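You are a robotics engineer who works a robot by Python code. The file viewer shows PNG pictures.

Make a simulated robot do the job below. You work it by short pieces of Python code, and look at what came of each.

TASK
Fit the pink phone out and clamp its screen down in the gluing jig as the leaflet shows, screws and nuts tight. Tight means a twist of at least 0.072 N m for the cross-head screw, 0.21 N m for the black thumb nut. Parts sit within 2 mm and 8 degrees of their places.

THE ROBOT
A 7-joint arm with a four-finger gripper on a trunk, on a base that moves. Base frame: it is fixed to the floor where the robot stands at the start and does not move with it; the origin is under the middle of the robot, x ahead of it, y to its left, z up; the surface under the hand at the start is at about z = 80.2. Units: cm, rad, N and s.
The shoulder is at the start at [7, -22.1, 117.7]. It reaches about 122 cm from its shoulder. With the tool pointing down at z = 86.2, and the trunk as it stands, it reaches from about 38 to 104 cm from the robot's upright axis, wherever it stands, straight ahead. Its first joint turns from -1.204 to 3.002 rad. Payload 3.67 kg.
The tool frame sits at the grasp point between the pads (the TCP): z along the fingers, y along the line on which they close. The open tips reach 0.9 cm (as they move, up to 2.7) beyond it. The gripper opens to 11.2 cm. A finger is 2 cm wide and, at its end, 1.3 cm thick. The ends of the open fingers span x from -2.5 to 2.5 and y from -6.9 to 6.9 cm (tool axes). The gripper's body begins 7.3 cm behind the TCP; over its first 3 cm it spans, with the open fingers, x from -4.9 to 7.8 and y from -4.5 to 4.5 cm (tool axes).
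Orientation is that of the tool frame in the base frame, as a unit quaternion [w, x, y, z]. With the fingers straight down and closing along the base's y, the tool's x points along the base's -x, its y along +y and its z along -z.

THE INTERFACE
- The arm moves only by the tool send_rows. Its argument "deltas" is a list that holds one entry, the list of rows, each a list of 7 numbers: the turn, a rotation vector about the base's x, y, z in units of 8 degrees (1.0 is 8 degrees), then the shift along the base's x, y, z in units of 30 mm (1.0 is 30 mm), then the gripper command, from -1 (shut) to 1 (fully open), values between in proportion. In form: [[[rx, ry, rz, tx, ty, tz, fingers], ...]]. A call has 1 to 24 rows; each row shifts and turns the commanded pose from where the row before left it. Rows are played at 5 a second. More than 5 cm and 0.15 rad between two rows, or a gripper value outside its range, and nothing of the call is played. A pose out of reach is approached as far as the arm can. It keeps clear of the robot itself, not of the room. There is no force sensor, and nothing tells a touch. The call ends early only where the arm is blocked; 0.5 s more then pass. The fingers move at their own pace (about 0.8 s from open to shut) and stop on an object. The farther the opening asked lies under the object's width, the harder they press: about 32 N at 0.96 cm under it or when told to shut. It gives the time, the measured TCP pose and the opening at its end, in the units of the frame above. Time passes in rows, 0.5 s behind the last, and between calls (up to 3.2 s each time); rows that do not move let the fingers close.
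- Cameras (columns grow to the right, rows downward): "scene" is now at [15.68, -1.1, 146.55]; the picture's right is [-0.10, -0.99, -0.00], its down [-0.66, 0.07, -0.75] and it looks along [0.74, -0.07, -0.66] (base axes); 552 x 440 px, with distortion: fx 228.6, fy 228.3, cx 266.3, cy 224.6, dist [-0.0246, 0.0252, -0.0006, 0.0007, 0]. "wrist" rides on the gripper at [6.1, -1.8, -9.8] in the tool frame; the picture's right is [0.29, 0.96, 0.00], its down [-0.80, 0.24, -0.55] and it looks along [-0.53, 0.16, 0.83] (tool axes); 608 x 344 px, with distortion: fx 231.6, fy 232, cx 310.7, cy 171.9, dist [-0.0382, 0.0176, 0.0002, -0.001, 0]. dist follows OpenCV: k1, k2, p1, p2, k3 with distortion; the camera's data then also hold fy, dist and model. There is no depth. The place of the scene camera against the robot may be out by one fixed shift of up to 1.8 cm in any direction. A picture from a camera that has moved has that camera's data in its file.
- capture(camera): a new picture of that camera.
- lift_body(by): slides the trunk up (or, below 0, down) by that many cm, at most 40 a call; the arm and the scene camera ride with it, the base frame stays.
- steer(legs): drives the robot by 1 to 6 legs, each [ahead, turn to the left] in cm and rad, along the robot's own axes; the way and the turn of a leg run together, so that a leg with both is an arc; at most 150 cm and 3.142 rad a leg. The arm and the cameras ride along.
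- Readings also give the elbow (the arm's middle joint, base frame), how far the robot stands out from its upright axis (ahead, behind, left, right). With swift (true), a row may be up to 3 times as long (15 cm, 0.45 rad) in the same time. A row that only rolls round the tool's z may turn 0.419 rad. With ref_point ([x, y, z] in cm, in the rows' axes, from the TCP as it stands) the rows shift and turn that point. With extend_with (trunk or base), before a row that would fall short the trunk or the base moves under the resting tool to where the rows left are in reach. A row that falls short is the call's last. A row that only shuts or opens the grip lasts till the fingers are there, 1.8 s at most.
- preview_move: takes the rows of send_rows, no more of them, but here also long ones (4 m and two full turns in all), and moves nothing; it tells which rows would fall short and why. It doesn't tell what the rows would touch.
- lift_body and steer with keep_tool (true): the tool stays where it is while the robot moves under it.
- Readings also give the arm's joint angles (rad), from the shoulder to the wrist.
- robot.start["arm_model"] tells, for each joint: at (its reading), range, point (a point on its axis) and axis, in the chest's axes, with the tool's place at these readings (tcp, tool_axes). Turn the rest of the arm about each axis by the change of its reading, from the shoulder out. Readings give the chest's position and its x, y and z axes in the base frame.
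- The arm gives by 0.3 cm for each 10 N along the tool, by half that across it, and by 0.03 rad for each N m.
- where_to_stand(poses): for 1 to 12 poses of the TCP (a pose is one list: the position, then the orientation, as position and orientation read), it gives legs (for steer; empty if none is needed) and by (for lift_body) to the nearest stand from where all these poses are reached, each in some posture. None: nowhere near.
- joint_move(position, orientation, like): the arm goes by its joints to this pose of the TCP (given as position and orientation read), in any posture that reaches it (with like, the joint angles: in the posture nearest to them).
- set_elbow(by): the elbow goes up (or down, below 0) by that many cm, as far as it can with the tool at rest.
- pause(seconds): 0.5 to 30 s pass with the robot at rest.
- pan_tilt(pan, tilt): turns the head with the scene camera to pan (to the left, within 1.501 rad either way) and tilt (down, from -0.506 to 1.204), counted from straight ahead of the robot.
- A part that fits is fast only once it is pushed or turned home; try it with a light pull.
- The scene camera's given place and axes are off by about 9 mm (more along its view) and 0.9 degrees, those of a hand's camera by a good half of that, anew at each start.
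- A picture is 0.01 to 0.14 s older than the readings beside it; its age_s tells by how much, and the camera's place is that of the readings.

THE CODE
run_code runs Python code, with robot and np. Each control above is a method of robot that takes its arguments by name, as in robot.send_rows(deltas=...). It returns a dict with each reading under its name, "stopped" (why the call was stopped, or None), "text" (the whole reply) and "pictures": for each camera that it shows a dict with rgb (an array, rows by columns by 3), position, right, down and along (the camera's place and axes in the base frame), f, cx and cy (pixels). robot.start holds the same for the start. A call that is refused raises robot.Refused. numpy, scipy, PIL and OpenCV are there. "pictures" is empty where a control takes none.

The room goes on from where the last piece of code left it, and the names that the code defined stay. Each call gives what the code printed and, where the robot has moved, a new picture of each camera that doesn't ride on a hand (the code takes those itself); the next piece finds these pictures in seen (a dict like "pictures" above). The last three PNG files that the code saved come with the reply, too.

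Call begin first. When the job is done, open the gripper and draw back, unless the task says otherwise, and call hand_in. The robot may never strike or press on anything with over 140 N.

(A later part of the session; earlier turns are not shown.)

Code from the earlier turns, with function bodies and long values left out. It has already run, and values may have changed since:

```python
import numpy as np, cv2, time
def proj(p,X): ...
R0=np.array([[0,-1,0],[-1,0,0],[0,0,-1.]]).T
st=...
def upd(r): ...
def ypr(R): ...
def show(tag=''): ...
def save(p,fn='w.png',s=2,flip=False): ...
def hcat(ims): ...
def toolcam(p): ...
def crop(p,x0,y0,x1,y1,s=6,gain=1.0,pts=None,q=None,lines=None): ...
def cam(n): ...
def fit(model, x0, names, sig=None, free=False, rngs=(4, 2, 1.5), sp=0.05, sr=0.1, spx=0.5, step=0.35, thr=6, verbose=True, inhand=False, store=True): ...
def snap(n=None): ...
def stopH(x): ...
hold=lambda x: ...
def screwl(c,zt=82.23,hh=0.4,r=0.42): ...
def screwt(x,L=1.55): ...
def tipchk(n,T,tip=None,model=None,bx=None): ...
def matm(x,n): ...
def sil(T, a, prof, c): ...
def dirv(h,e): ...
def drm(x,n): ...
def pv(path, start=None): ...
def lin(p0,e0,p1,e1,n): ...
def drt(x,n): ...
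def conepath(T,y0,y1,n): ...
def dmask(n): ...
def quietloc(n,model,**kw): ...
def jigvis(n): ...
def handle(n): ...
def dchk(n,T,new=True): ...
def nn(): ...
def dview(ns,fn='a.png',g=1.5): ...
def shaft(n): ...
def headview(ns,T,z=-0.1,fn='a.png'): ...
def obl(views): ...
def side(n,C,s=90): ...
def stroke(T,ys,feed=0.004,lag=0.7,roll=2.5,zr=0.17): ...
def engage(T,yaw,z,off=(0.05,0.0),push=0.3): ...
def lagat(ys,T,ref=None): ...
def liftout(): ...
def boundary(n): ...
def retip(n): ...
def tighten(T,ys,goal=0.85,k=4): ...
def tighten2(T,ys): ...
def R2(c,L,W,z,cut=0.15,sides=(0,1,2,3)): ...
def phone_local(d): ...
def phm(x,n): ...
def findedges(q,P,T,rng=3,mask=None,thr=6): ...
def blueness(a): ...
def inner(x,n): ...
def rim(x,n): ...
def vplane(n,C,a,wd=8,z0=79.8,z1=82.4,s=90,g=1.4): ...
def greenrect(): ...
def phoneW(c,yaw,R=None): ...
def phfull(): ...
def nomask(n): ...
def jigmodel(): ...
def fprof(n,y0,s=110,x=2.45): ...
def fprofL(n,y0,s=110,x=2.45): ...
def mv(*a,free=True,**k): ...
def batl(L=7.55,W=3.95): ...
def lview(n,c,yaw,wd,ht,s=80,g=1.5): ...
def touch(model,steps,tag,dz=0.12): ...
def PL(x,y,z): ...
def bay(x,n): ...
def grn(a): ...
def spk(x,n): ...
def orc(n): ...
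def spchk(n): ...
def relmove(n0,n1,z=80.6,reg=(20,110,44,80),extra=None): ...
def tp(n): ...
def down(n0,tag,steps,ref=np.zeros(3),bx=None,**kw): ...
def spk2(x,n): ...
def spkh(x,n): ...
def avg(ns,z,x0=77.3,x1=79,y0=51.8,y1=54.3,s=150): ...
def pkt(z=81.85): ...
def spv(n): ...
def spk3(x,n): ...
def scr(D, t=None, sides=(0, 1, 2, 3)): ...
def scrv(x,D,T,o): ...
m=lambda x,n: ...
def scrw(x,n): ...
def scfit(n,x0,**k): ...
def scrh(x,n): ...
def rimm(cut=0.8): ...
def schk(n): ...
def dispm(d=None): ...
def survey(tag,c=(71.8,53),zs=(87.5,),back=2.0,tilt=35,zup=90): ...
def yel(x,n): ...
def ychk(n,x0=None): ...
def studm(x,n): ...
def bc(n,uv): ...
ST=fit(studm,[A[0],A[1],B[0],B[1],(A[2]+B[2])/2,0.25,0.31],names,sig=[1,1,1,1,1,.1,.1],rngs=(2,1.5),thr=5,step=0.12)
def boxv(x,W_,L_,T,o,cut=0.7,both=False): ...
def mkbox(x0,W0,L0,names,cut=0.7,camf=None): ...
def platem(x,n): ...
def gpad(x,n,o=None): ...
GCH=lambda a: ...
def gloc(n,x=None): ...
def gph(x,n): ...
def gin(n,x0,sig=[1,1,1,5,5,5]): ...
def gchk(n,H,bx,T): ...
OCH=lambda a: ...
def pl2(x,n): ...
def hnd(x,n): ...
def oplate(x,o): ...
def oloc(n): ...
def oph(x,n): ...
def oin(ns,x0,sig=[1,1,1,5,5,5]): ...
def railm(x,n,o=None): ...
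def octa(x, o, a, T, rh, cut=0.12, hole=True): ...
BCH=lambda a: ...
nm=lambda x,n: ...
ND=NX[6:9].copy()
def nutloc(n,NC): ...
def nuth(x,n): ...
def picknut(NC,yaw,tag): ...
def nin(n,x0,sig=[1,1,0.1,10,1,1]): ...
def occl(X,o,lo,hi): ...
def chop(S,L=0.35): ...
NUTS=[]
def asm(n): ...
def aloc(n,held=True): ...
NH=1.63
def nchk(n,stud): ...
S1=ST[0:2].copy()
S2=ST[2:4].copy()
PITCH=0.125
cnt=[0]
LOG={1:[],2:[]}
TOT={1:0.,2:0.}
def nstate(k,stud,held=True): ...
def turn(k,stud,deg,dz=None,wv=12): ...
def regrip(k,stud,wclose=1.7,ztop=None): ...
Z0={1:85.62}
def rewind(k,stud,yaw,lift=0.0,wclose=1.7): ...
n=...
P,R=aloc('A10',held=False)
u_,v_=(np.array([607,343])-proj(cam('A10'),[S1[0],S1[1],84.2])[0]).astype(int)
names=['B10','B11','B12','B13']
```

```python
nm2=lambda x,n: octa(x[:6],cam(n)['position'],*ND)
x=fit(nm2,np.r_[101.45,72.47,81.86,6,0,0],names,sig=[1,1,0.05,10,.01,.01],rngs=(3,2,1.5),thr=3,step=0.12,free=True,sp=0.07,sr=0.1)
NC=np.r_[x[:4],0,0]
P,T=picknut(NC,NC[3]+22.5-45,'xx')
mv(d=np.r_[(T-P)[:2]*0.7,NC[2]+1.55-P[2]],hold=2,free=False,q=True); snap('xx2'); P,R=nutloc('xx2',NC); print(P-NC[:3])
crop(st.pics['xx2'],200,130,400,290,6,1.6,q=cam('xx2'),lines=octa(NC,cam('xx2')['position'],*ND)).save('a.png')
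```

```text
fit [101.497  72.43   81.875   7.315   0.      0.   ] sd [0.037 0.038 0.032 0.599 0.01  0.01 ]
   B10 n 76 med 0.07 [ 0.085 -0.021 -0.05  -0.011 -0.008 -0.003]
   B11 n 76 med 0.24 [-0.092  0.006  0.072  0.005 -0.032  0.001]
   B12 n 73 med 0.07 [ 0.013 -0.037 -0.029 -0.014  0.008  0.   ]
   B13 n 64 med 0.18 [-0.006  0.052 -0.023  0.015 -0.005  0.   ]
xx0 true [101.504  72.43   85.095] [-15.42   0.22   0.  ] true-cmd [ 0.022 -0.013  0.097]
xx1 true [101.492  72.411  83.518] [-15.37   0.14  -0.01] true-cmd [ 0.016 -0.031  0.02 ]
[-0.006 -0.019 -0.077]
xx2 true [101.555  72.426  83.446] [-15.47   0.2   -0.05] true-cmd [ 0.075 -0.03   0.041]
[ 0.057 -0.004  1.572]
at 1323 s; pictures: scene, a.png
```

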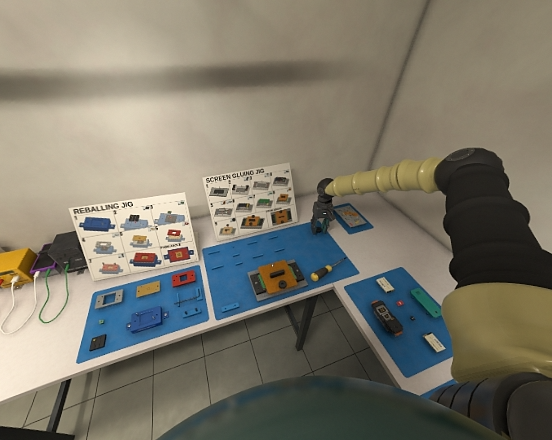

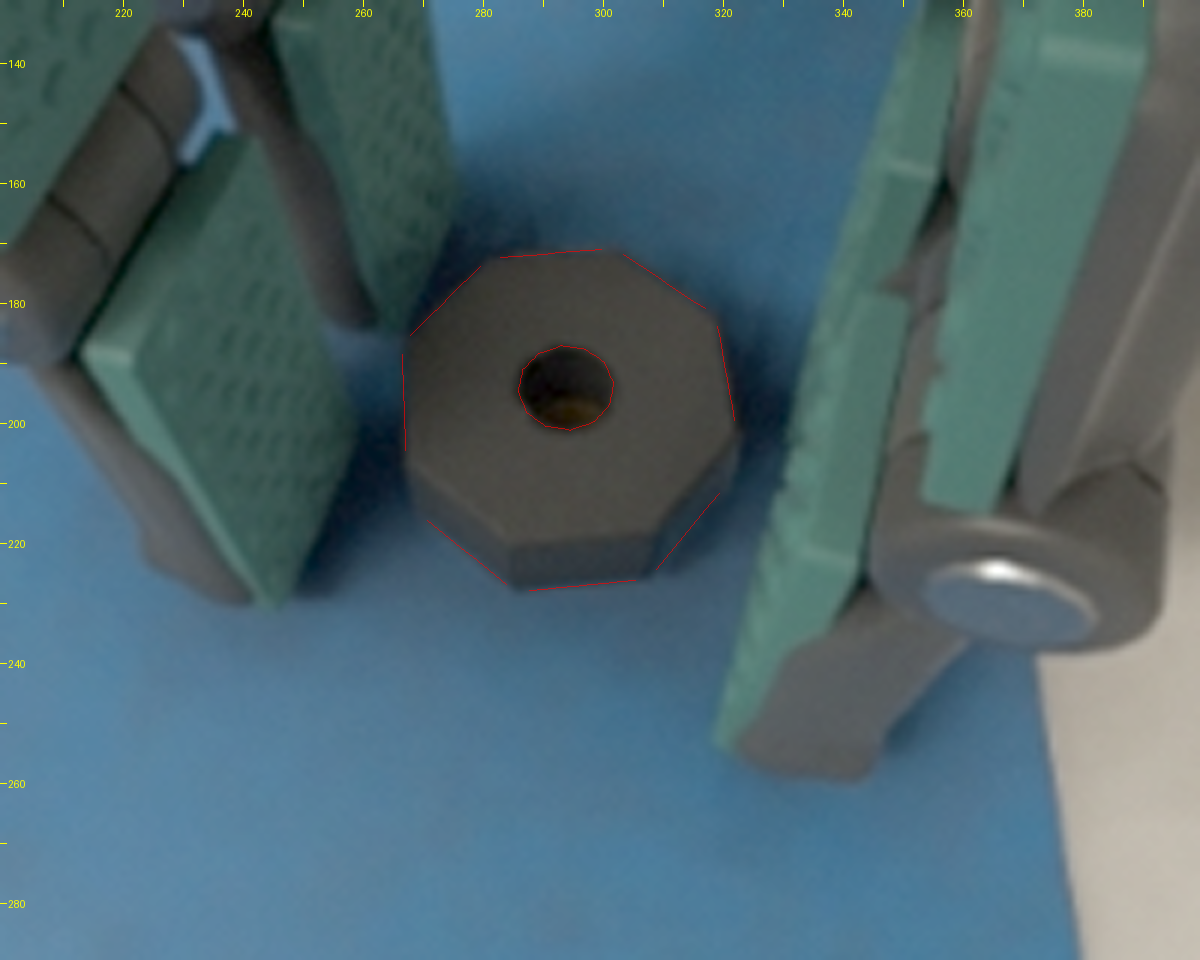

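```python
mv(w=3.1,hold=2,free=False,q=True); mv(w=1.7,hold=4,free=False)
mv(d=(0,0,1.5),v=0.5,hold=2,free=False); snap('xx4'); nomask('xx4'); h=nin('xx4',[0,0,-1.57,22.5,0,0],sig=[1,1,0.02,10,.2,.2]); HN1=h[:3].copy(); refN=R0.T@(HN1-[0,0,NH])
mv(d=(-1,-1,7),v=2,q=True)
mv((S2[0],S2[1],92),yaw=20,tilt=0,roll=0,v=2,hold=1); d,e=nchk('yy0',S2)
crop(st.pics['yy0'],100,60,500,344,3,1.3,q=cam('yy0'),lines=asm('yy0')+studm(ST,'yy0')).save('a.png')
```

```text
p [101.514  72.31   83.3  ] err [ 0.035 -0.145 -0.105] ypr [-15.5   0.1   0.1] rerr [ 0.31  0.01 -0.34] w 2.81 j [ 1.66  0.88  0.82  1.26  1.87  0.95 -2.6 ] t 1325.0 
 p [101.488  72.358  84.91 ] err [ 0.009 -0.098  0.005] ypr [-15.4   0.1   0.1] rerr [ 0.31  0.01 -0.21] w 2.81 j [ 1.69  0.88  0.82  1.28  1.87  0.97 -2.59] t 1326.1 
fit [-0.036  0.04  -1.544 22.836  0.076 -0.03 ] sd [0.007 0.011 0.018 1.074 0.196 0.197]
   xx4 n 81 med 0.29 
 p [71.895 58.236 91.86 ] err [ 0.045  0.009 -0.14 ] ypr [19.7  0.6 -0.1] rerr [ 0.6   0.13 -0.32] w 2.81 j [ 1.88  0.77  0.8   1.93  1.59  0.97 -2.41] t 1331.1 
yy0 bottom rel stud top [0.045 0.136 4.271] tilt,roll [ 0.62 -0.13] yaw lag -0.40 true-cmd [0.088 0.073 0.016] w 2.81 j7 -2.41
at 1331 s; pictures: scene, a.png
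```

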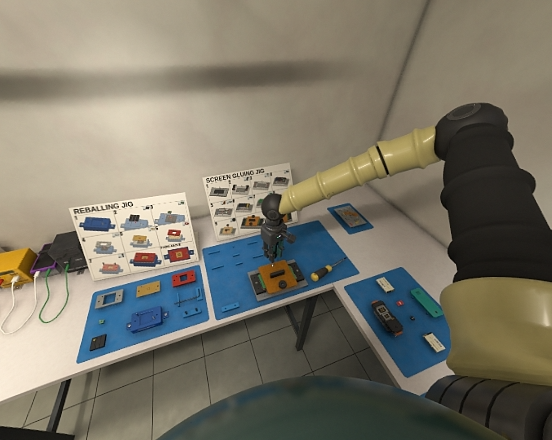

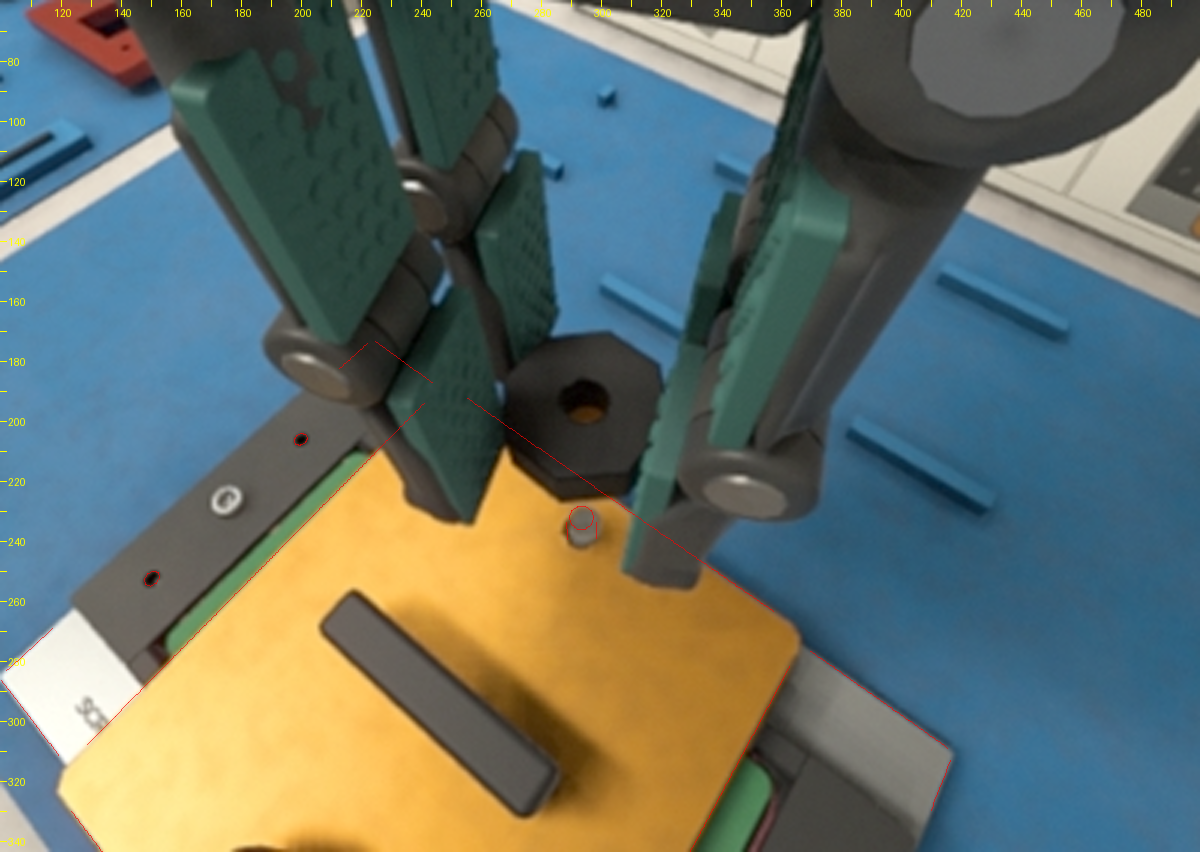

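```python
mv(d=np.r_[-d[:2],1.2-d[2]],yaw=40,tilt=st.e[1]-0.7*e[1],roll=st.e[2]-0.7*e[2],ref=refN,v=1,hold=2,free=False,q=True); d,e=nchk('yy1',S2)
for i,z in enumerate([0.5,0.15]):
    mv(d=np.r_[-0.6*d[:2],z-d[2]],ref=refN,v=0.5,hold=2,free=False,q=True); d,e=nchk('yy%d'%(i+2),S2)
base=tp('yy3')[0][2]-st.cp[2]
for i in range(9):
    mv(d=np.r_[-0.3*d[:2]*(i<4),-0.13 if i<4 else -0.08],v=0.5,hold=1,free=False,q=True); n='yy%d'%(i+4); d,e=nchk(n,S2)
    if tp(n)[0][2]-st.cp[2]>base+0.12: break
crop(st.pics[n],200,130,400,290,6,1.6).save('a.png')
```

```text
yy1 bottom rel stud top [0.025 0.04  1.316] tilt,roll [ 0.28 -0.07] yaw lag -0.46 true-cmd [0.126 0.113 0.132] w 2.81 j7 -2.75
yy2 bottom rel stud top [ 0.003 -0.009  0.42 ] tilt,roll [ 0.22 -0.15] yaw lag -0.53 true-cmd [0.115 0.087 0.053] w 2.81 j7 -2.74
yy3 bottom rel stud top [-0.047 -0.013  0.168] tilt,roll [ 0.26 -0.15] yaw lag -0.53 true-cmd [0.068 0.076 0.07 ] w 2.81 j7 -2.74
yy4 bottom rel stud top [-0.002 -0.014  0.143] tilt,roll [ 0.21 -0.13] yaw lag -0.52 true-cmd [0.097 0.074 0.175] w 2.81 j7 -2.74
yy5 bottom rel stud top [-0.04   0.045 -0.042] tilt,roll [ 0.21 -0.13] yaw lag -0.53 true-cmd [0.059 0.129 0.12 ] w 2.81 j7 -2.74
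yy6 bottom rel stud top [ 0.009  0.016 -0.178] tilt,roll [ 0.16 -0.14] yaw lag -0.53 true-cmd [0.093 0.115 0.114] w 2.81 j7 -2.74
yy7 bottom rel stud top [-0.036 -0.01  -0.357] tilt,roll [ 0.28 -0.19] yaw lag -0.51 true-cmd [0.054 0.088 0.066] w 2.81 j7 -2.74
yy8 bottom rel stud top [ 0.022 -0.002 -0.309] tilt,roll [ 0.31 -0.19] yaw lag -0.53 true-cmd [0.113 0.093 0.193] w 2.81 j7 -2.74
at 1337 s; pictures: scene, a.png
```

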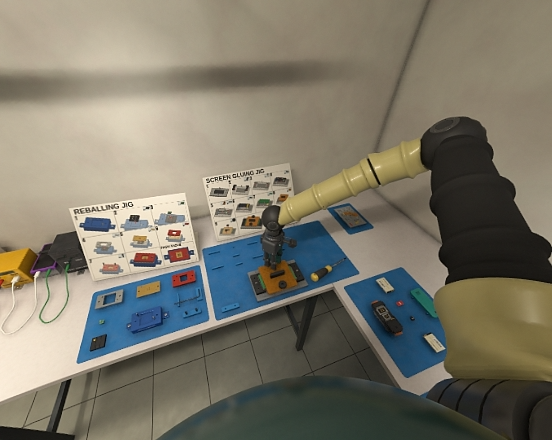

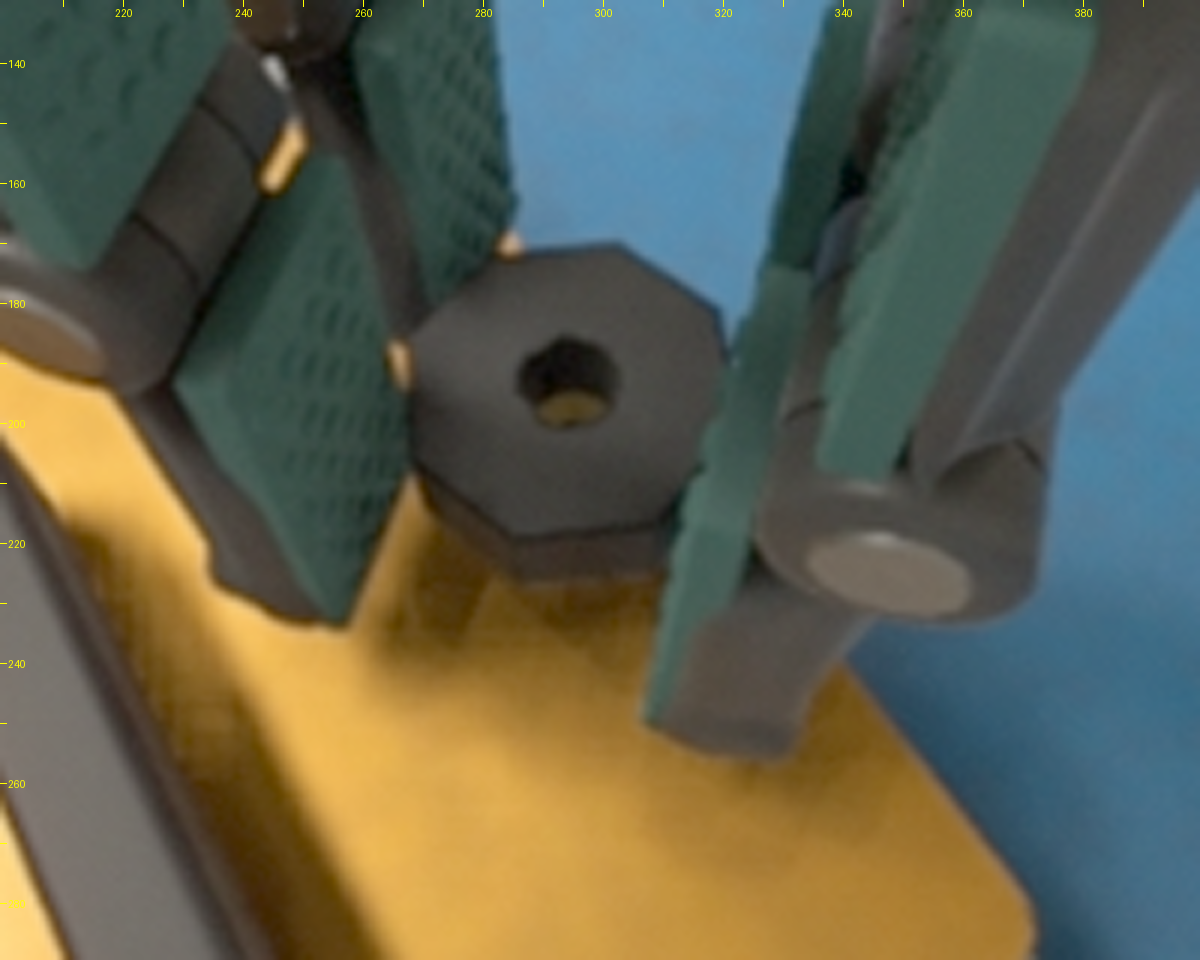

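```python
zs=[]
for i in range(6):
    mv(d=(0,0,-0.08),v=0.5,hold=1,free=False,q=True); n='zz%d'%i; d,e=nchk(n,S2); zs.append(d[2])
    if len(zs)>2 and zs[-3]-zs[-1]<0.04: break
```

```text
zz0 bottom rel stud top [-0.016  0.035 -0.497] tilt,roll [ 0.17 -0.14] yaw lag -0.53 true-cmd [0.072 0.138 0.086] w 2.81 j7 -2.74
zz1 bottom rel stud top [ 0.023  0.044 -0.507] tilt,roll [ 0.21 -0.15] yaw lag -0.52 true-cmd [0.112 0.145 0.155] w 2.81 j7 -2.74
zz2 bottom rel stud top [ 0.014  0.036 -0.645] tilt,roll [0.23 0.  ] yaw lag -0.56 true-cmd [0.11  0.142 0.097] w 2.81 j7 -2.74
zz3 bottom rel stud top [ 0.022  0.044 -0.648] tilt,roll [ 0.31 -0.07] yaw lag -0.55 true-cmd [0.117 0.144 0.175] w 2.81 j7 -2.74
zz4 bottom rel stud top [ 0.021  0.044 -0.649] tilt,roll [ 0.31 -0.07] yaw lag -0.56 true-cmd [0.117 0.144 0.254] w 2.81 j7 -2.74
at 1340 s; pictures: scene
```

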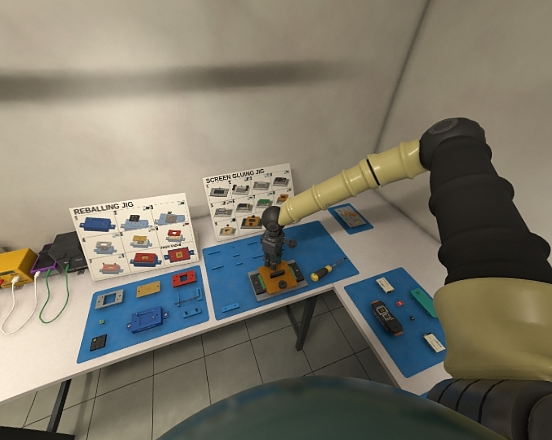

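```python
Z0[2]=85.55
nstate(2,S2)
for i in range(5): n,P,lag,h=turn(2,S2,63)
rewind(2,S2,40,lift=0.12)
for s_ in range(2):
    if s_: rewind(2,S2,40)
    for i in range(3):
        n,P,lag,h=turn(2,S2,105)
        if lag>1.2: raise RuntimeError('lag')
```

```text
N24 tot     0 yaw   40.0 top z 85.538 off (0.01 0.06) t-c (0.12 0.14 0.25) lag -0.56 read -0.48 inhand (-0.03 0.07) 22.1 tilt 0.3 -0.1 w 2.81
N25 tot    63 yaw  -23.0 top z 85.525 off (0.04 0.06) t-c (0.07 0.13 0.25) lag 0.05 read -0.04 inhand (-0.02 0.05) 21.4 tilt 0.1 -0.1 w 2.81
N26 tot   126 yaw  -86.0 top z 85.512 off (0.04 0.04) t-c (0.01 0.12 0.26) lag 0.52 read -0.08 inhand (-0.04 0.06) 21.2 tilt 0.3 0.0 w 2.81
N27 tot   189 yaw -149.0 top z 85.472 off (0.04 -0.04) t-c (0.01 0.13 0.25) lag 0.54 read -0.08 inhand (-0.02 0.06) 22.1 tilt 0.3 0.0 w 2.81
N28 tot   252 yaw -212.0 top z 85.453 off (-0.00 -0.04) t-c (0.04 0.13 0.24) lag -0.32 read -0.31 inhand (-0.02 0.05) 23.3 tilt 0.1 -0.2 w 2.81
N29 tot   315 yaw -275.0 top z 85.412 off (0.02 0.01) t-c (0.14 0.16 0.24) lag 0.53 read -0.07 inhand (-0.03 0.07) 22.3 tilt 0.4 -0.2 w 2.81
  open: nut top [71.926 58.252 85.557] nut yaw rel -0.5 hand off [ 0.07  -0.015] z above top 1.52
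N31 tot   315 yaw   40.0 top z 85.434 off (0.01 0.07) t-c (0.13 0.17 0.18) lag -0.41 read -0.33 inhand (-0.03 0.04) 22.1 tilt -0.3 -0.2 w 2.78
N32 tot   420 yaw  -65.0 top z 85.430 off (0.03 0.03) t-c (0.09 0.12 0.20) lag -0.16 read -0.44 inhand (-0.02 0.02) 21.6 tilt 0.0 -0.2 w 2.78
N33 tot   525 yaw -170.0 top z 85.352 off (0.03 -0.04) t-c (0.06 0.11 0.18) lag -0.09 read -0.30 inhand (-0.04 0.04) 22.5 tilt 0.2 -0.2 w 2.78
N34 tot   630 yaw -275.0 top z 85.309 off (0.02 0.02) t-c (0.15 0.15 0.17) lag -0.21 read -0.23 inhand (-0.03 0.05) 22.7 tilt 0.5 -0.3 w 2.78
  open: nut top [71.932 58.254 85.457] nut yaw rel -0.2 hand off [ 0.083 -0.023] z above top 1.48
N36 tot   630 yaw   40.0 top z 85.396 off (0.04 0.04) t-c (0.21 0.13 0.31) lag -0.35 read -0.21 inhand (-0.03 0.03) 21.6 tilt 0.2 -0.0 w 2.82
N37 tot   735 yaw  -65.0 top z 85.136 off (-0.02 0.01) t-c (0.09 0.09 0.07) lag -0.05 read -0.27 inhand (-0.01 0.01) 21.8 tilt 0.3 -0.1 w 2.82
N38 tot   840 yaw -170.0 top z 85.316 off (-0.00 -0.00) t-c (0.10 0.12 0.30) lag -0.23 read -0.26 inhand (-0.02 0.02) 21.7 tilt 0.2 -0.1 w 2.82
N39 tot   945 yaw -275.0 top z 85.264 off (0.07 0.04) t-c (0.23 0.14 0.29) lag 0.26 read -0.19 inhand (-0.01 0.03) 22.8 tilt 0.4 -0.1 w 2.82
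at 1377 s; pictures: scene
```

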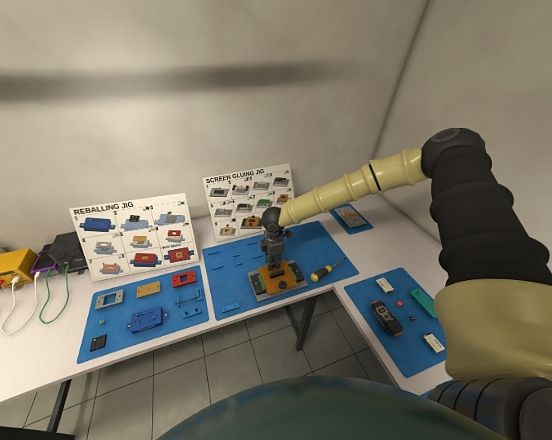

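```python
def readlag(n): return (ypr(st.pics[n]['eR'])[0]-st.e[0]+180)%360-180
rewind(2,S2,40)
for i in range(9):
    n,P,lag,h=turn(2,S2,35,wv=7)
    if readlag(n)>0.55: break
```

```text
open: nut top [71.919 58.267 85.308] nut yaw rel -0.1 hand off [ 0.005 -0.018] z above top 1.64
N41 tot   945 yaw   40.0 top z 85.301 off (0.04 0.03) t-c (0.18 0.15 0.44) lag -0.37 read -0.32 inhand (-0.03 -0.02) 21.9 tilt 0.0 -0.2 w 2.82
N42 tot   980 yaw    5.0 top z 85.295 off (0.04 0.03) t-c (0.17 0.14 0.43) lag 0.12 read -0.15 inhand (-0.01 -0.03) 22.1 tilt 0.2 -0.2 w 2.82
N43 tot  1015 yaw  -30.0 top z 85.291 off (0.03 0.01) t-c (0.18 0.11 0.44) lag -0.05 read -0.11 inhand (-0.02 -0.02) 21.8 tilt 0.0 -0.2 w 2.82
N44 tot  1050 yaw  -65.0 top z 85.299 off (-0.00 0.00) t-c (0.14 0.09 0.46) lag 0.37 read -0.06 inhand (-0.01 -0.03) 21.9 tilt 0.4 -0.2 w 2.82
N45 tot  1085 yaw -100.0 top z 85.239 off (-0.01 0.03) t-c (0.11 0.10 0.42) lag 0.30 read -0.28 inhand (-0.03 -0.00) 21.8 tilt 0.3 -0.2 w 2.83
N46 tot  1120 yaw -135.0 top z 85.169 off (-0.03 -0.00) t-c (0.11 0.09 0.35) lag 0.27 read -0.15 inhand (0.01 -0.02) 21.7 tilt 0.5 -0.4 w 2.83
N47 tot  1155 yaw -170.0 top z 85.217 off (-0.00 0.00) t-c (0.11 0.08 0.42) lag 0.29 read -0.24 inhand (-0.02 -0.01) 21.2 tilt 0.2 -0.2 w 2.83
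N48 tot  1190 yaw -205.0 top z 85.212 off (0.02 -0.01) t-c (0.12 0.09 0.42) lag -0.44 read -0.44 inhand (-0.04 0.00) 22.7 tilt 0.0 -0.1 w 2.83
N49 tot  1225 yaw -240.0 top z 85.206 off (0.08 0.03) t-c (0.20 0.13 0.42) lag -0.23 read -0.35 inhand (-0.02 -0.01) 23.2 tilt 0.4 -0.1 w 2.83
N50 tot  1260 yaw -275.0 top z 85.185 off (0.08 0.03) t-c (0.22 0.13 0.43) lag 0.13 read -0.38 inhand (-0.02 0.00) 22.6 tilt 0.4 -0.1 w 2.83
at 1396 s; pictures: scene
```

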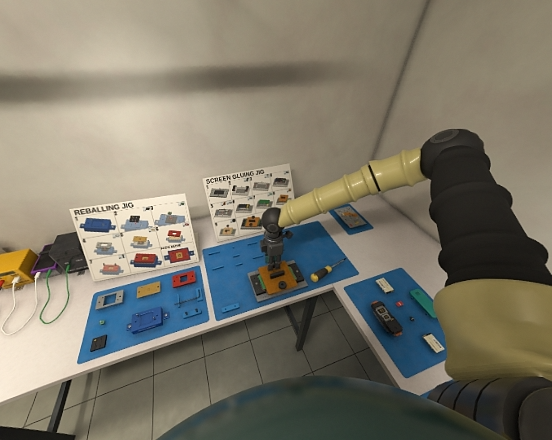

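```python
rewind(2,S2,40)
for i in range(14):
    n,P,lag,h=turn(2,S2,22.5,wv=6)
    if readlag(n)>0.25: break
```

```text
open: nut top [71.918 58.259 85.208] nut yaw rel -0.1 hand off [0.016 0.016] z above top 1.62
N52 tot  1260 yaw   40.0 top z 85.156 off (0.03 0.05) t-c (0.19 0.18 0.49) lag -0.38 read -0.27 inhand (-0.03 -0.02) 22.2 tilt -0.1 0.1 w 2.85
N53 tot  1282 yaw   17.5 top z 85.148 off (0.06 0.05) t-c (0.20 0.16 0.49) lag 0.33 read -0.26 inhand (-0.00 -0.02) 22.4 tilt 0.2 0.1 w 2.85
N54 tot  1305 yaw   -5.0 top z 85.144 off (0.04 0.05) t-c (0.19 0.15 0.49) lag 0.17 read -0.19 inhand (-0.02 -0.01) 22.2 tilt 0.3 0.0 w 2.85
N55 tot  1328 yaw  -27.5 top z 85.143 off (0.03 0.02) t-c (0.18 0.12 0.49) lag 0.35 read -0.18 inhand (-0.02 -0.01) 22.3 tilt 0.2 -0.1 w 2.85
N56 tot  1350 yaw  -50.0 top z 85.149 off (0.02 0.02) t-c (0.16 0.10 0.50) lag 0.20 read -0.03 inhand (-0.02 0.00) 22.1 tilt 0.3 -0.1 w 2.79
N57 tot  1372 yaw  -72.5 top z 85.135 off (0.00 0.03) t-c (0.13 0.11 0.49) lag 0.38 read -0.02 inhand (-0.02 0.01) 22.1 tilt 0.4 -0.2 w 2.79
N58 tot  1395 yaw  -95.0 top z 85.106 off (0.01 0.03) t-c (0.11 0.11 0.48) lag 0.19 read -0.13 inhand (-0.02 0.02) 21.9 tilt 0.4 -0.1 w 2.79
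N59 tot  1418 yaw -117.5 top z 85.067 off (0.01 0.01) t-c (0.11 0.12 0.46) lag 0.37 read 0.28 inhand (-0.01 0.03) 21.1 tilt 0.2 -0.2 w 2.79
at 1411 s; pictures: scene
```

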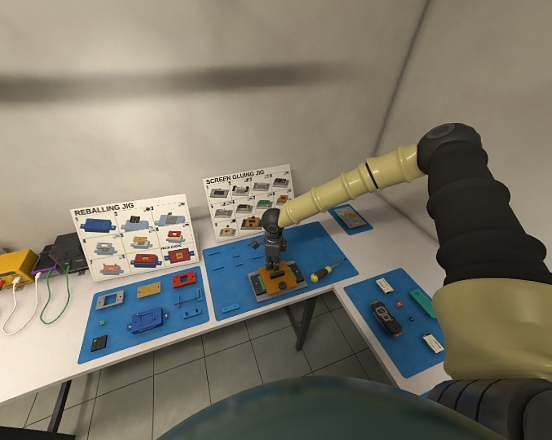

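```python
NY={2:st.e[0]}   # hand yaw at which the corners were in the gaps
def gotonut(k,stud,other,yaw):
    n0='N%d'%cnt[0]; drift=tp(n0)[0]-st.pics[n0]['cp']
    mv(w=3.7,hold=2,free=False,q=True,rtol=2.5); mv(d=(0,0,4),v=1.5,free=False,q=True,tol=0.9)
    st.cp=st.cp+np.array([0,0,drift[2]]); NUTS[:]=[other]
    mv((stud[0]-0.1,stud[1]-0.1,90.5),yaw=yaw,wv=15,q=True)
    zt=Z0[k]-PITCH*TOT[k]/360
    mv((stud[0]-0.1,stud[1]-0.1,zt+3.2),hold=2,q=True); cnt[0]+=1; n='N%d'%cnt[0]; snap(n); P,R=aloc(n); c=P+R@np.array([0,0,3.5])
    print('hover off',c[:2]-stud,P[2]-zt)
    mv(d=np.r_[stud-c[:2],zt+1.6-P[2]],v=0.6,hold=2,free=False,q=True)
    return regrip(k,stud,ztop=zt)
Z0[2]=85.6
gotonut(1,S1,S2,50)
for i in range(14):
    n,P,lag,h=turn(1,S1,22.5,wv=6)
    if readlag(n)>0.45: break
```

```text
!! p [71.678 58.129 86.81 ] err [-0.032  0.001  0.659] ypr [-117.6   -0.1   -0.2] rerr [-0.44 -0.14 -0.1 ] w 3.7 j [ 1.77  0.75  0.81  1.87  1.53  0.93 -0.  ] t 1412.4 
clock: 1412.4
position: [90.38, -18.66, 86.81]
orientation: [-0.002, 0.631, 0.775, -0.001]
grip_width: 3.7
joint angles: [1.768, 0.75, 0.812, 1.874, 1.529, 0.934, -0.002]
elbow: [94.63, -57.13, 137.69]
joints allow a turn about the tool's z of: [2.967, -2.967]
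trunk travel left (down, up): [-76.7, 7.3]
robot x, y, heading: [23.33, -43.36, 0.693]
stands out: [74.2, 28.0, 30.0, 65.6]
chest position: [23.38, -43.93, 132.32]
chest axes: [[0.7694, 0.6387, -0.0002], [-0.6387, 0.7694, 0.0005], [0.0005, -0.0003, 1.0]]
head pan, tilt: [-0.353, 0.75]
Traceback (most recent call last):
  File "code194", line 13, in <module>
    gotonut(1,S1,S2,50)
    ~~~~~~~^^^^^^^^^^^^
  File "code194", line 4, in gotonut
    mv(w=3.7,hold=2,free=False,q=True,rtol=2.5); mv(d=(0,0,4),v=1.5,free=False,q=True,tol=0.9)
    ~~^^^^^^^^^^^^^^^^^^^^^^^^^^^^^^^^^^^^^^^^^
  File "code101", line 7, in mv
    _mv(*a,**k)
    ~~~^^^^^^^^
RuntimeError: off track
at 1412 s; pictures: scene
```

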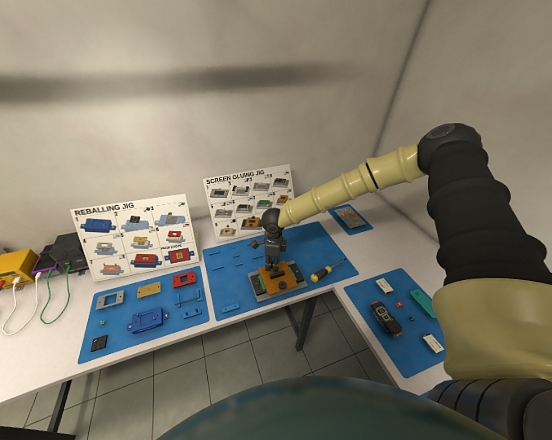

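```python
mv(d=(0,0,3),v=1.0,hold=1,free=False,tol=1.2); cnt[0]+=1; n='N%d'%cnt[0]; snap(n); P,R=aloc(n); print(P,P-st.cp)
save(st.pics[n],'w.png',2,True)
```

```text
p [71.738 58.171 89.77 ] err [0.028 0.043 0.619] ypr [-117.6   -0.1   -0.2] rerr [-0.44 -0.14 -0.1 ] w 3.7 j [ 1.82  0.77  0.82  1.91  1.56  0.97 -0.01] t 1413.4 
[71.693 58.186 89.84 ] [-0.017  0.058  0.689]
at 1413 s; pictures: scene, w.png
```

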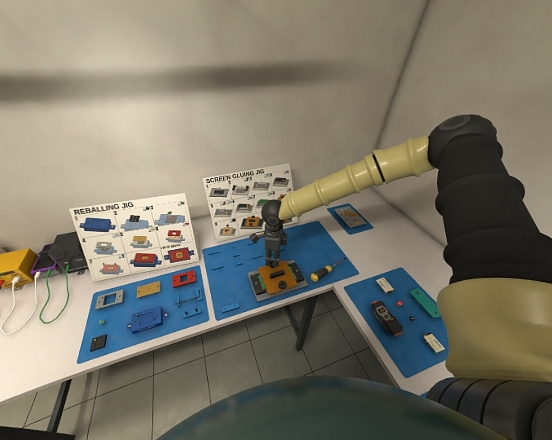

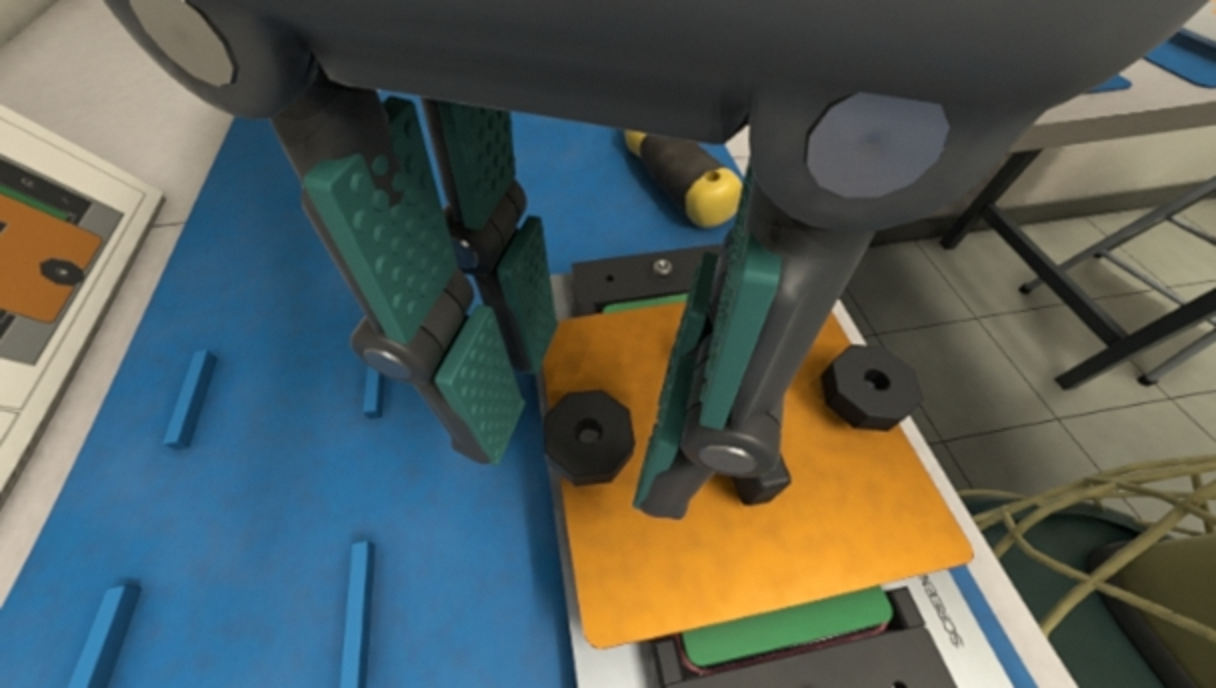

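```python
st.cp=st.cp+np.array([0,0,0.66])
_regrip=regrip
def regrip(k,stud,wclose=1.7,ztop=None):
    cnt[0]+=1; n='N%d'%cnt[0]; snap(n); P,R=aloc(n); st.cp[2]=P[2]
    return _regrip(k,stud,wclose,ztop)
def gotonut(k,stud,other,yaw,leave=True):
    if leave:
        mv(w=3.7,hold=2,free=False,q=True,rtol=2.5,tol=0.9); mv(d=(0,0,3.5),v=1.5,free=False,q=True,tol=0.9); st.cp[2]=st.p[2]
    NUTS[:]=[other]
    mv((stud[0]-0.1,stud[1]-0.1,90.5),yaw=yaw,wv=15,q=True)
    zt=Z0[k]-PITCH*TOT[k]/360
    mv((stud[0]-0.1,stud[1]-0.1,zt+3.2),hold=2,q=True); cnt[0]+=1; n='N%d'%cnt[0]; snap(n); P,R=aloc(n); c=P+R@np.array([0,0,3.5])
    print('hover off',c[:2]-stud,P[2]-zt)
    mv(d=np.r_[stud-c[:2],zt+1.6-P[2]],v=0.6,hold=2,free=False,q=True)
    return regrip(k,stud,ztop=zt)
gotonut(1,S1,S2,50,leave=False)
for i in range(14):
    n,P,lag,h=turn(1,S1,22.5,wv=6)
    if readlag(n)>0.45: break
```

```text
Traceback (most recent call last):
  File "code196", line 16, in <module>
    gotonut(1,S1,S2,50,leave=False)
    ~~~~~~~^^^^^^^^^^^^^^^^^^^^^^^^
  File "code196", line 10, in gotonut
    mv((stud[0]-0.1,stud[1]-0.1,90.5),yaw=yaw,wv=15,q=True)
    ~~^^^^^^^^^^^^^^^^^^^^^^^^^^^^^^^^^^^^^^^^^^^^^^^^^^^^^
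  File "code101", line 7, in mv
    _mv(*a,**k)
    ~~~^^^^^^^^
Refused: row 1 steps farther than a row can; nothing moved
at 1413 s; pictures: scene
```

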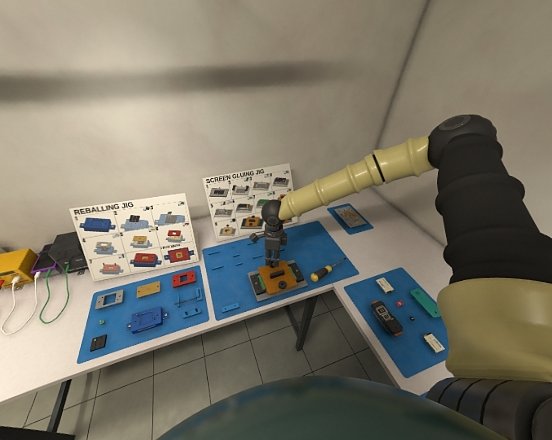

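```python
show(); print(st.e)
def gotonut(k,stud,other,yaw,leave=True):
    if leave:
        mv(w=3.7,hold=2,free=False,q=True,rtol=2.5,tol=0.9); mv(d=(0,0,3.5),v=1.5,free=False,q=True,tol=0.9); st.cp[2]=st.p[2]
    NUTS[:]=[other]
    mv((stud[0]-0.1,stud[1]-0.1,90.5),yaw=yaw,wv=8,q=True)
    zt=Z0[k]-PITCH*TOT[k]/360
    mv((stud[0]-0.1,stud[1]-0.1,zt+3.2),hold=2,q=True); cnt[0]+=1; n='N%d'%cnt[0]; snap(n); P,R=aloc(n); c=P+R@np.array([0,0,3.5])
    print('hover off',c[:2]-stud,P[2]-zt)
    mv(d=np.r_[stud-c[:2],zt+1.6-P[2]],v=0.6,hold=2,free=False,q=True)
    return regrip(k,stud,ztop=zt)
gotonut(1,S1,S2,50,leave=False)
for i in range(14):
    n,P,lag,h=turn(1,S1,22.5,wv=6)
    if readlag(n)>0.45: break
```

```text
p [71.738 58.171 89.77 ] err [ 0.028  0.043 -0.041] ypr [-117.6   -0.1   -0.2] rerr [-0.44 -0.14 -0.1 ] w 3.7 j [ 1.82  0.77  0.82  1.91  1.56  0.97 -0.01] t 1413.4 
[-117.5     -0.437    0.092]
hover off [-0.029 -0.036] 3.063626039136267
  open: nut top [71.842 47.838 85.159] nut yaw rel 0.6 hand off [-0.06  0.08] z above top 1.64
N64 tot  1260 yaw   50.0 top z 85.210 off (-0.01 -0.04) t-c (0.06 0.10 0.01) lag -0.07 read -0.05 inhand (-0.05 -0.00) 21.3 tilt 0.3 -0.2 w 2.78
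N65 tot  1282 yaw   27.5 top z 85.215 off (-0.01 -0.04) t-c (0.06 0.10 0.01) lag 0.20 read -0.02 inhand (-0.04 -0.02) 21.3 tilt 0.3 -0.2 w 2.78
N66 tot  1305 yaw    5.0 top z 85.194 off (0.01 -0.01) t-c (0.06 0.11 0.00) lag 0.27 read 0.09 inhand (-0.01 -0.01) 23.0 tilt 0.2 -0.2 w 2.78
N67 tot  1328 yaw  -17.5 top z 85.208 off (-0.00 -0.02) t-c (0.05 0.10 0.03) lag 0.46 read 0.18 inhand (-0.01 -0.00) 22.6 tilt 0.2 -0.2 w 2.78
N68 tot  1350 yaw  -40.0 top z 85.192 off (0.00 -0.01) t-c (0.05 0.10 0.01) lag 0.33 read -0.07 inhand (-0.01 -0.00) 22.0 tilt 0.1 -0.2 w 2.78
N69 tot  1372 yaw  -62.5 top z 85.196 off (-0.00 -0.01) t-c (0.05 0.11 0.02) lag 0.51 read 0.25 inhand (-0.01 -0.00) 22.0 tilt 0.0 -0.3 w 2.78
N70 tot  1395 yaw  -85.0 top z 85.169 off (-0.02 -0.01) t-c (0.03 0.09 0.00) lag 0.50 read -0.07 inhand (-0.02 -0.01) 22.2 tilt 0.1 -0.2 w 2.78
N71 tot  1418 yaw -107.5 top z 85.139 off (-0.01 -0.01) t-c (0.03 0.10 -0.01) lag 0.60 read 0.19 inhand (-0.02 0.00) 23.3 tilt 0.3 -0.1 w 2.78
N72 tot  1440 yaw -130.0 top z 85.135 off (-0.02 -0.02) t-c (0.02 0.09 -0.00) lag 0.46 read 0.22 inhand (-0.01 0.00) 23.6 tilt 0.2 -0.1 w 2.78
N73 tot  1462 yaw -152.5 top z 85.152 off (0.01 0.00) t-c (0.03 0.13 0.03) lag 0.43 read 0.21 inhand (-0.03 0.01) 24.0 tilt 0.1 -0.4 w 2.78
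N74 tot  1485 yaw -175.0 top z 85.146 off (-0.02 -0.02) t-c (0.01 0.13 0.02) lag 0.23 read 0.27 inhand (-0.02 0.01) 24.3 tilt 0.4 -0.2 w 2.78
N75 tot  1508 yaw -197.5 top z 85.171 off (0.01 -0.01) t-c (0.04 0.14 0.05) lag 0.22 read 0.19 inhand (-0.03 0.02) 21.1 tilt 0.2 -0.2 w 2.78
N76 tot  1530 yaw -220.0 top z 85.163 off (0.01 -0.02) t-c (0.06 0.14 0.05) lag 0.98 read 0.69 inhand (-0.03 0.02) 23.2 tilt 0.2 -0.3 w 2.78
at 1436 s; pictures: scene
```

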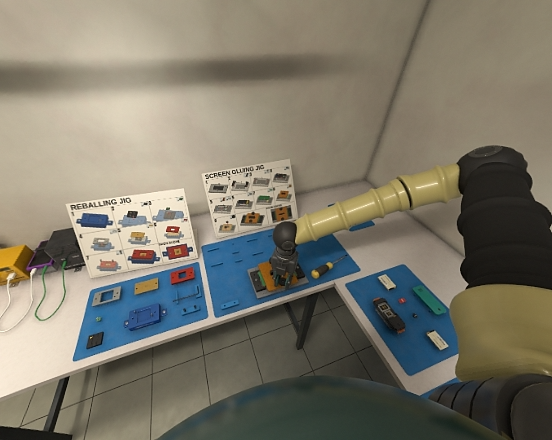

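```python
NY[1]=st.e[0]
gotonut(2,S2,S1,17.5)
for i in range(14):
    n,P,lag,h=turn(2,S2,15,wv=5)
    if readlag(n)>0.7: break
```

```text
hover off [0.058 0.088] 3.1031679496101674
  open: nut top [71.912 58.26  85.167] nut yaw rel 0.1 hand off [-0.05  -0.059] z above top 1.48
N80 tot  1418 yaw   17.5 top z 85.104 off (0.04 0.06) t-c (0.18 0.17 -0.02) lag 0.16 read 0.20 inhand (-0.01 0.00) 22.8 tilt 0.1 0.2 w 2.85
N81 tot  1432 yaw    2.5 top z 85.100 off (0.02 0.05) t-c (0.16 0.15 -0.02) lag 0.56 read 0.42 inhand (-0.01 0.00) 23.0 tilt 0.0 0.0 w 2.85
N82 tot  1448 yaw  -12.5 top z 85.112 off (0.02 0.04) t-c (0.16 0.14 -0.01) lag 0.61 read 0.33 inhand (-0.02 0.01) 23.2 tilt -0.1 -0.0 w 2.85
N83 tot  1462 yaw  -27.5 top z 85.124 off (0.01 0.03) t-c (0.15 0.12 0.01) lag 0.64 read 0.54 inhand (-0.02 0.01) 23.1 tilt -0.1 -0.0 w 2.79
N84 tot  1478 yaw  -42.5 top z 85.153 off (-0.00 0.01) t-c (0.12 0.09 0.04) lag 0.58 read 0.33 inhand (-0.02 0.03) 23.5 tilt 0.0 -0.1 w 2.79
N85 tot  1492 yaw  -57.5 top z 85.112 off (0.01 0.05) t-c (0.12 0.12 0.00) lag 0.88 read 0.53 inhand (-0.02 0.03) 23.5 tilt 0.2 -0.1 w 2.79
N86 tot  1508 yaw  -72.5 top z 85.179 off (-0.04 0.02) t-c (0.06 0.10 0.08) lag 0.97 read 0.46 inhand (-0.02 0.04) 23.5 tilt 0.1 0.0 w 2.79
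N87 tot  1522 yaw  -87.5 top z 85.147 off (-0.06 0.02) t-c (0.02 0.10 0.05) lag 1.18 read 0.86 inhand (-0.03 0.05) 23.9 tilt 0.2 0.0 w 2.79
at 1457 s; pictures: scene
```

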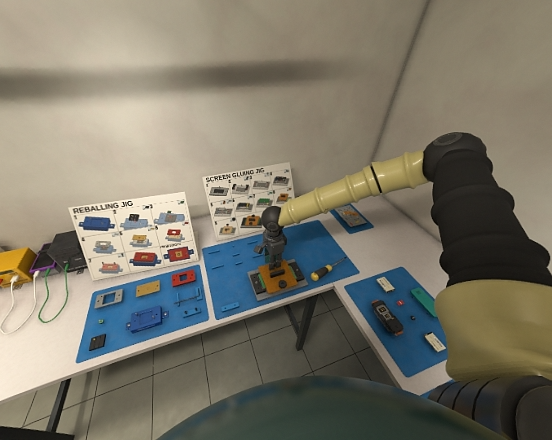

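```python
for i in range(8):
    n,P,lag,h=turn(2,S2,6,dz=0,wv=3)
    if readlag(n)>1.35: break
```

```text
N88 tot  1528 yaw  -93.5 top z 85.135 off (-0.06 0.02) t-c (0.01 0.10 0.04) lag 1.30 read 0.70 inhand (-0.03 0.05) 23.8 tilt 0.3 0.0 w 2.79
N89 tot  1534 yaw  -99.5 top z 85.125 off (-0.05 0.00) t-c (0.01 0.09 0.04) lag 1.22 read 0.76 inhand (-0.03 0.06) 23.9 tilt 0.3 0.1 w 2.79
N90 tot  1540 yaw -105.5 top z 85.118 off (-0.04 0.01) t-c (0.01 0.10 0.03) lag 1.33 read 0.82 inhand (-0.03 0.06) 23.4 tilt 0.3 0.1 w 2.79
N91 tot  1546 yaw -111.5 top z 85.134 off (-0.03 0.01) t-c (0.02 0.12 0.05) lag 1.38 read 0.89 inhand (-0.03 0.07) 23.8 tilt 0.1 0.1 w 2.79
N92 tot  1552 yaw -117.5 top z 85.058 off (-0.03 0.00) t-c (0.02 0.13 -0.02) lag 1.25 read 0.71 inhand (-0.02 0.07) 23.7 tilt 0.0 0.1 w 2.79
N93 tot  1558 yaw -123.5 top z 85.074 off (-0.02 -0.00) t-c (0.03 0.13 -0.01) lag 1.27 read 0.92 inhand (-0.02 0.07) 24.2 tilt 0.2 0.1 w 2.79
N94 tot  1564 yaw -129.5 top z 85.067 off (-0.00 -0.00) t-c (0.04 0.14 -0.01) lag 1.21 read 0.79 inhand (-0.02 0.07) 23.9 tilt 0.4 0.1 w 2.79
N95 tot  1570 yaw -135.5 top z 85.047 off (-0.03 -0.01) t-c (0.03 0.15 -0.04) lag 1.18 read 0.86 inhand (-0.01 0.07) 24.8 tilt 0.3 0.0 w 2.79
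at 1462 s; pictures: scene
```

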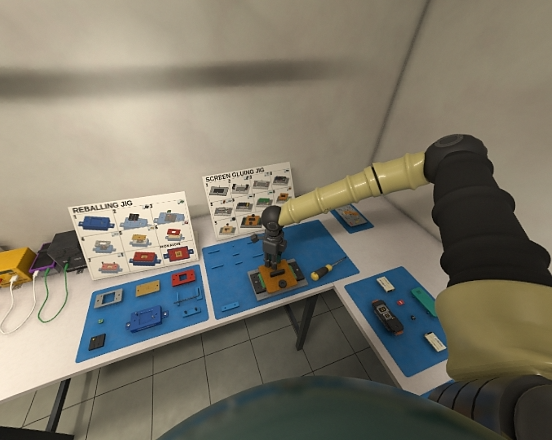

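```python
def yawnow(N=3):
    cs=[];rs=[]
    for i in range(N):
        if i: upd(robot.pause(seconds=0.5))
        cnt[0]+=1; n='N%d'%cnt[0]; snap(n); P,R=aloc(n); cs.append((ypr(R)[0]-st.e[0]+180)%360-180); rs.append(readlag(n))
    print('  cam',np.round(cs,2),'read',np.round(rs,2),'j7 %.4f'%st.j[6]); return np.mean(cs),np.mean(rs)
def spring():
    a=yawnow(2); mv(w=3.7,hold=3,free=False,q=True,rtol=3,tol=0.9); b=yawnow(2)
    print('spring: cam %.2f deg -> %.2f N m ; read %.2f deg -> %.2f N m'%(a[0]-b[0],np.radians(a[0]-b[0])/0.03,a[1]-b[1],np.radians(a[1]-b[1])/0.03))
spring()
```

```text
cam [1.17 0.49] read [0.86 0.39] j7 0.2980
  cam [0.12 0.14] read [-0.07 -0.07] j7 0.3040
spring: cam 0.70 deg -> 0.41 N m ; read 0.70 deg -> 0.41 N m
at 1465 s; pictures: scene
```

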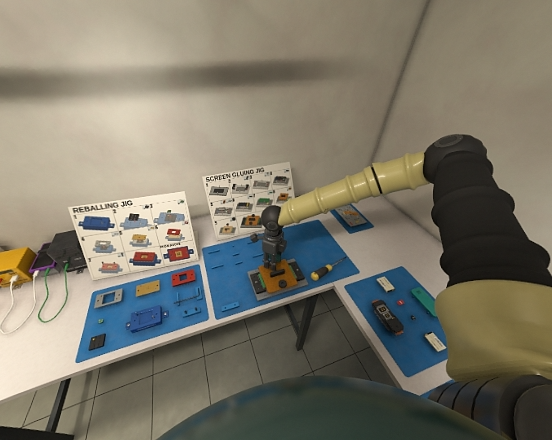

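```python
Z0[2]=85.12+PITCH*TOT[2]/360
regrip(2,S2,ztop=85.12)
for i in range(16):
    n,P,lag,h=turn(2,S2,4,dz=0,wv=2)
    if readlag(n)>1.3 or h[3]>28: break
```

```text
open: nut top [71.814 58.235 85.051] nut yaw rel 2.0 hand off [-0.234  0.041] z above top 1.53
N102 tot  1570 yaw -135.5 top z 85.129 off (-0.06 0.01) t-c (-0.06 0.15 0.04) lag 0.05 read -0.05 inhand (0.00 -0.01) 24.2 tilt 0.3 -0.2 w 2.80
N103 tot  1574 yaw -139.5 top z 85.118 off (-0.05 -0.00) t-c (-0.07 0.16 0.03) lag 1.11 read 0.97 inhand (0.00 0.02) 25.6 tilt 0.3 -0.2 w 2.80
N104 tot  1578 yaw -143.5 top z 85.143 off (-0.03 -0.01) t-c (-0.05 0.16 0.05) lag 1.25 read 0.99 inhand (0.00 0.02) 25.8 tilt 0.2 -0.2 w 2.80
N105 tot  1582 yaw -147.5 top z 85.154 off (-0.04 -0.02) t-c (-0.05 0.16 0.07) lag 1.01 read 0.84 inhand (0.02 0.03) 28.8 tilt 0.1 -0.1 w 2.80
at 1469 s; pictures: scene
```

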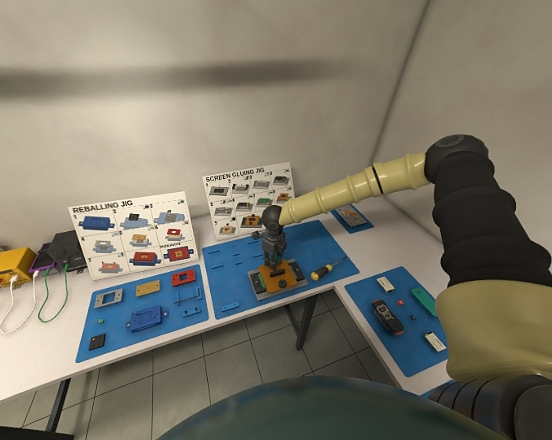

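```python
for i in range(3):
    n,P,lag,h=turn(2,S2,4,dz=0,wv=2)
    if readlag(n)>1.6: break
ns=['N102','N105',n]
hcat([crop(st.pics[k],255,160,335,240,7,1.8,q=toolcam(st.pics[k]),lines=nuth(np.r_[0,0.02,-1.55,22.5,0,0],k)) for k in ns]).save('a.png')
```

```text
N106 tot  1586 yaw -151.5 top z 85.153 off (-0.02 -0.00) t-c (-0.06 0.18 0.07) lag 1.66 read 1.55 inhand (-0.00 0.06) 30.4 tilt 0.1 -0.2 w 2.80
N107 tot  1590 yaw -155.5 top z 85.158 off (-0.02 -0.00) t-c (-0.05 0.18 0.07) lag 2.11 read 2.02 inhand (0.00 0.05) 34.8 tilt -0.1 -0.2 w 2.82
at 1471 s; pictures: scene, a.png
```

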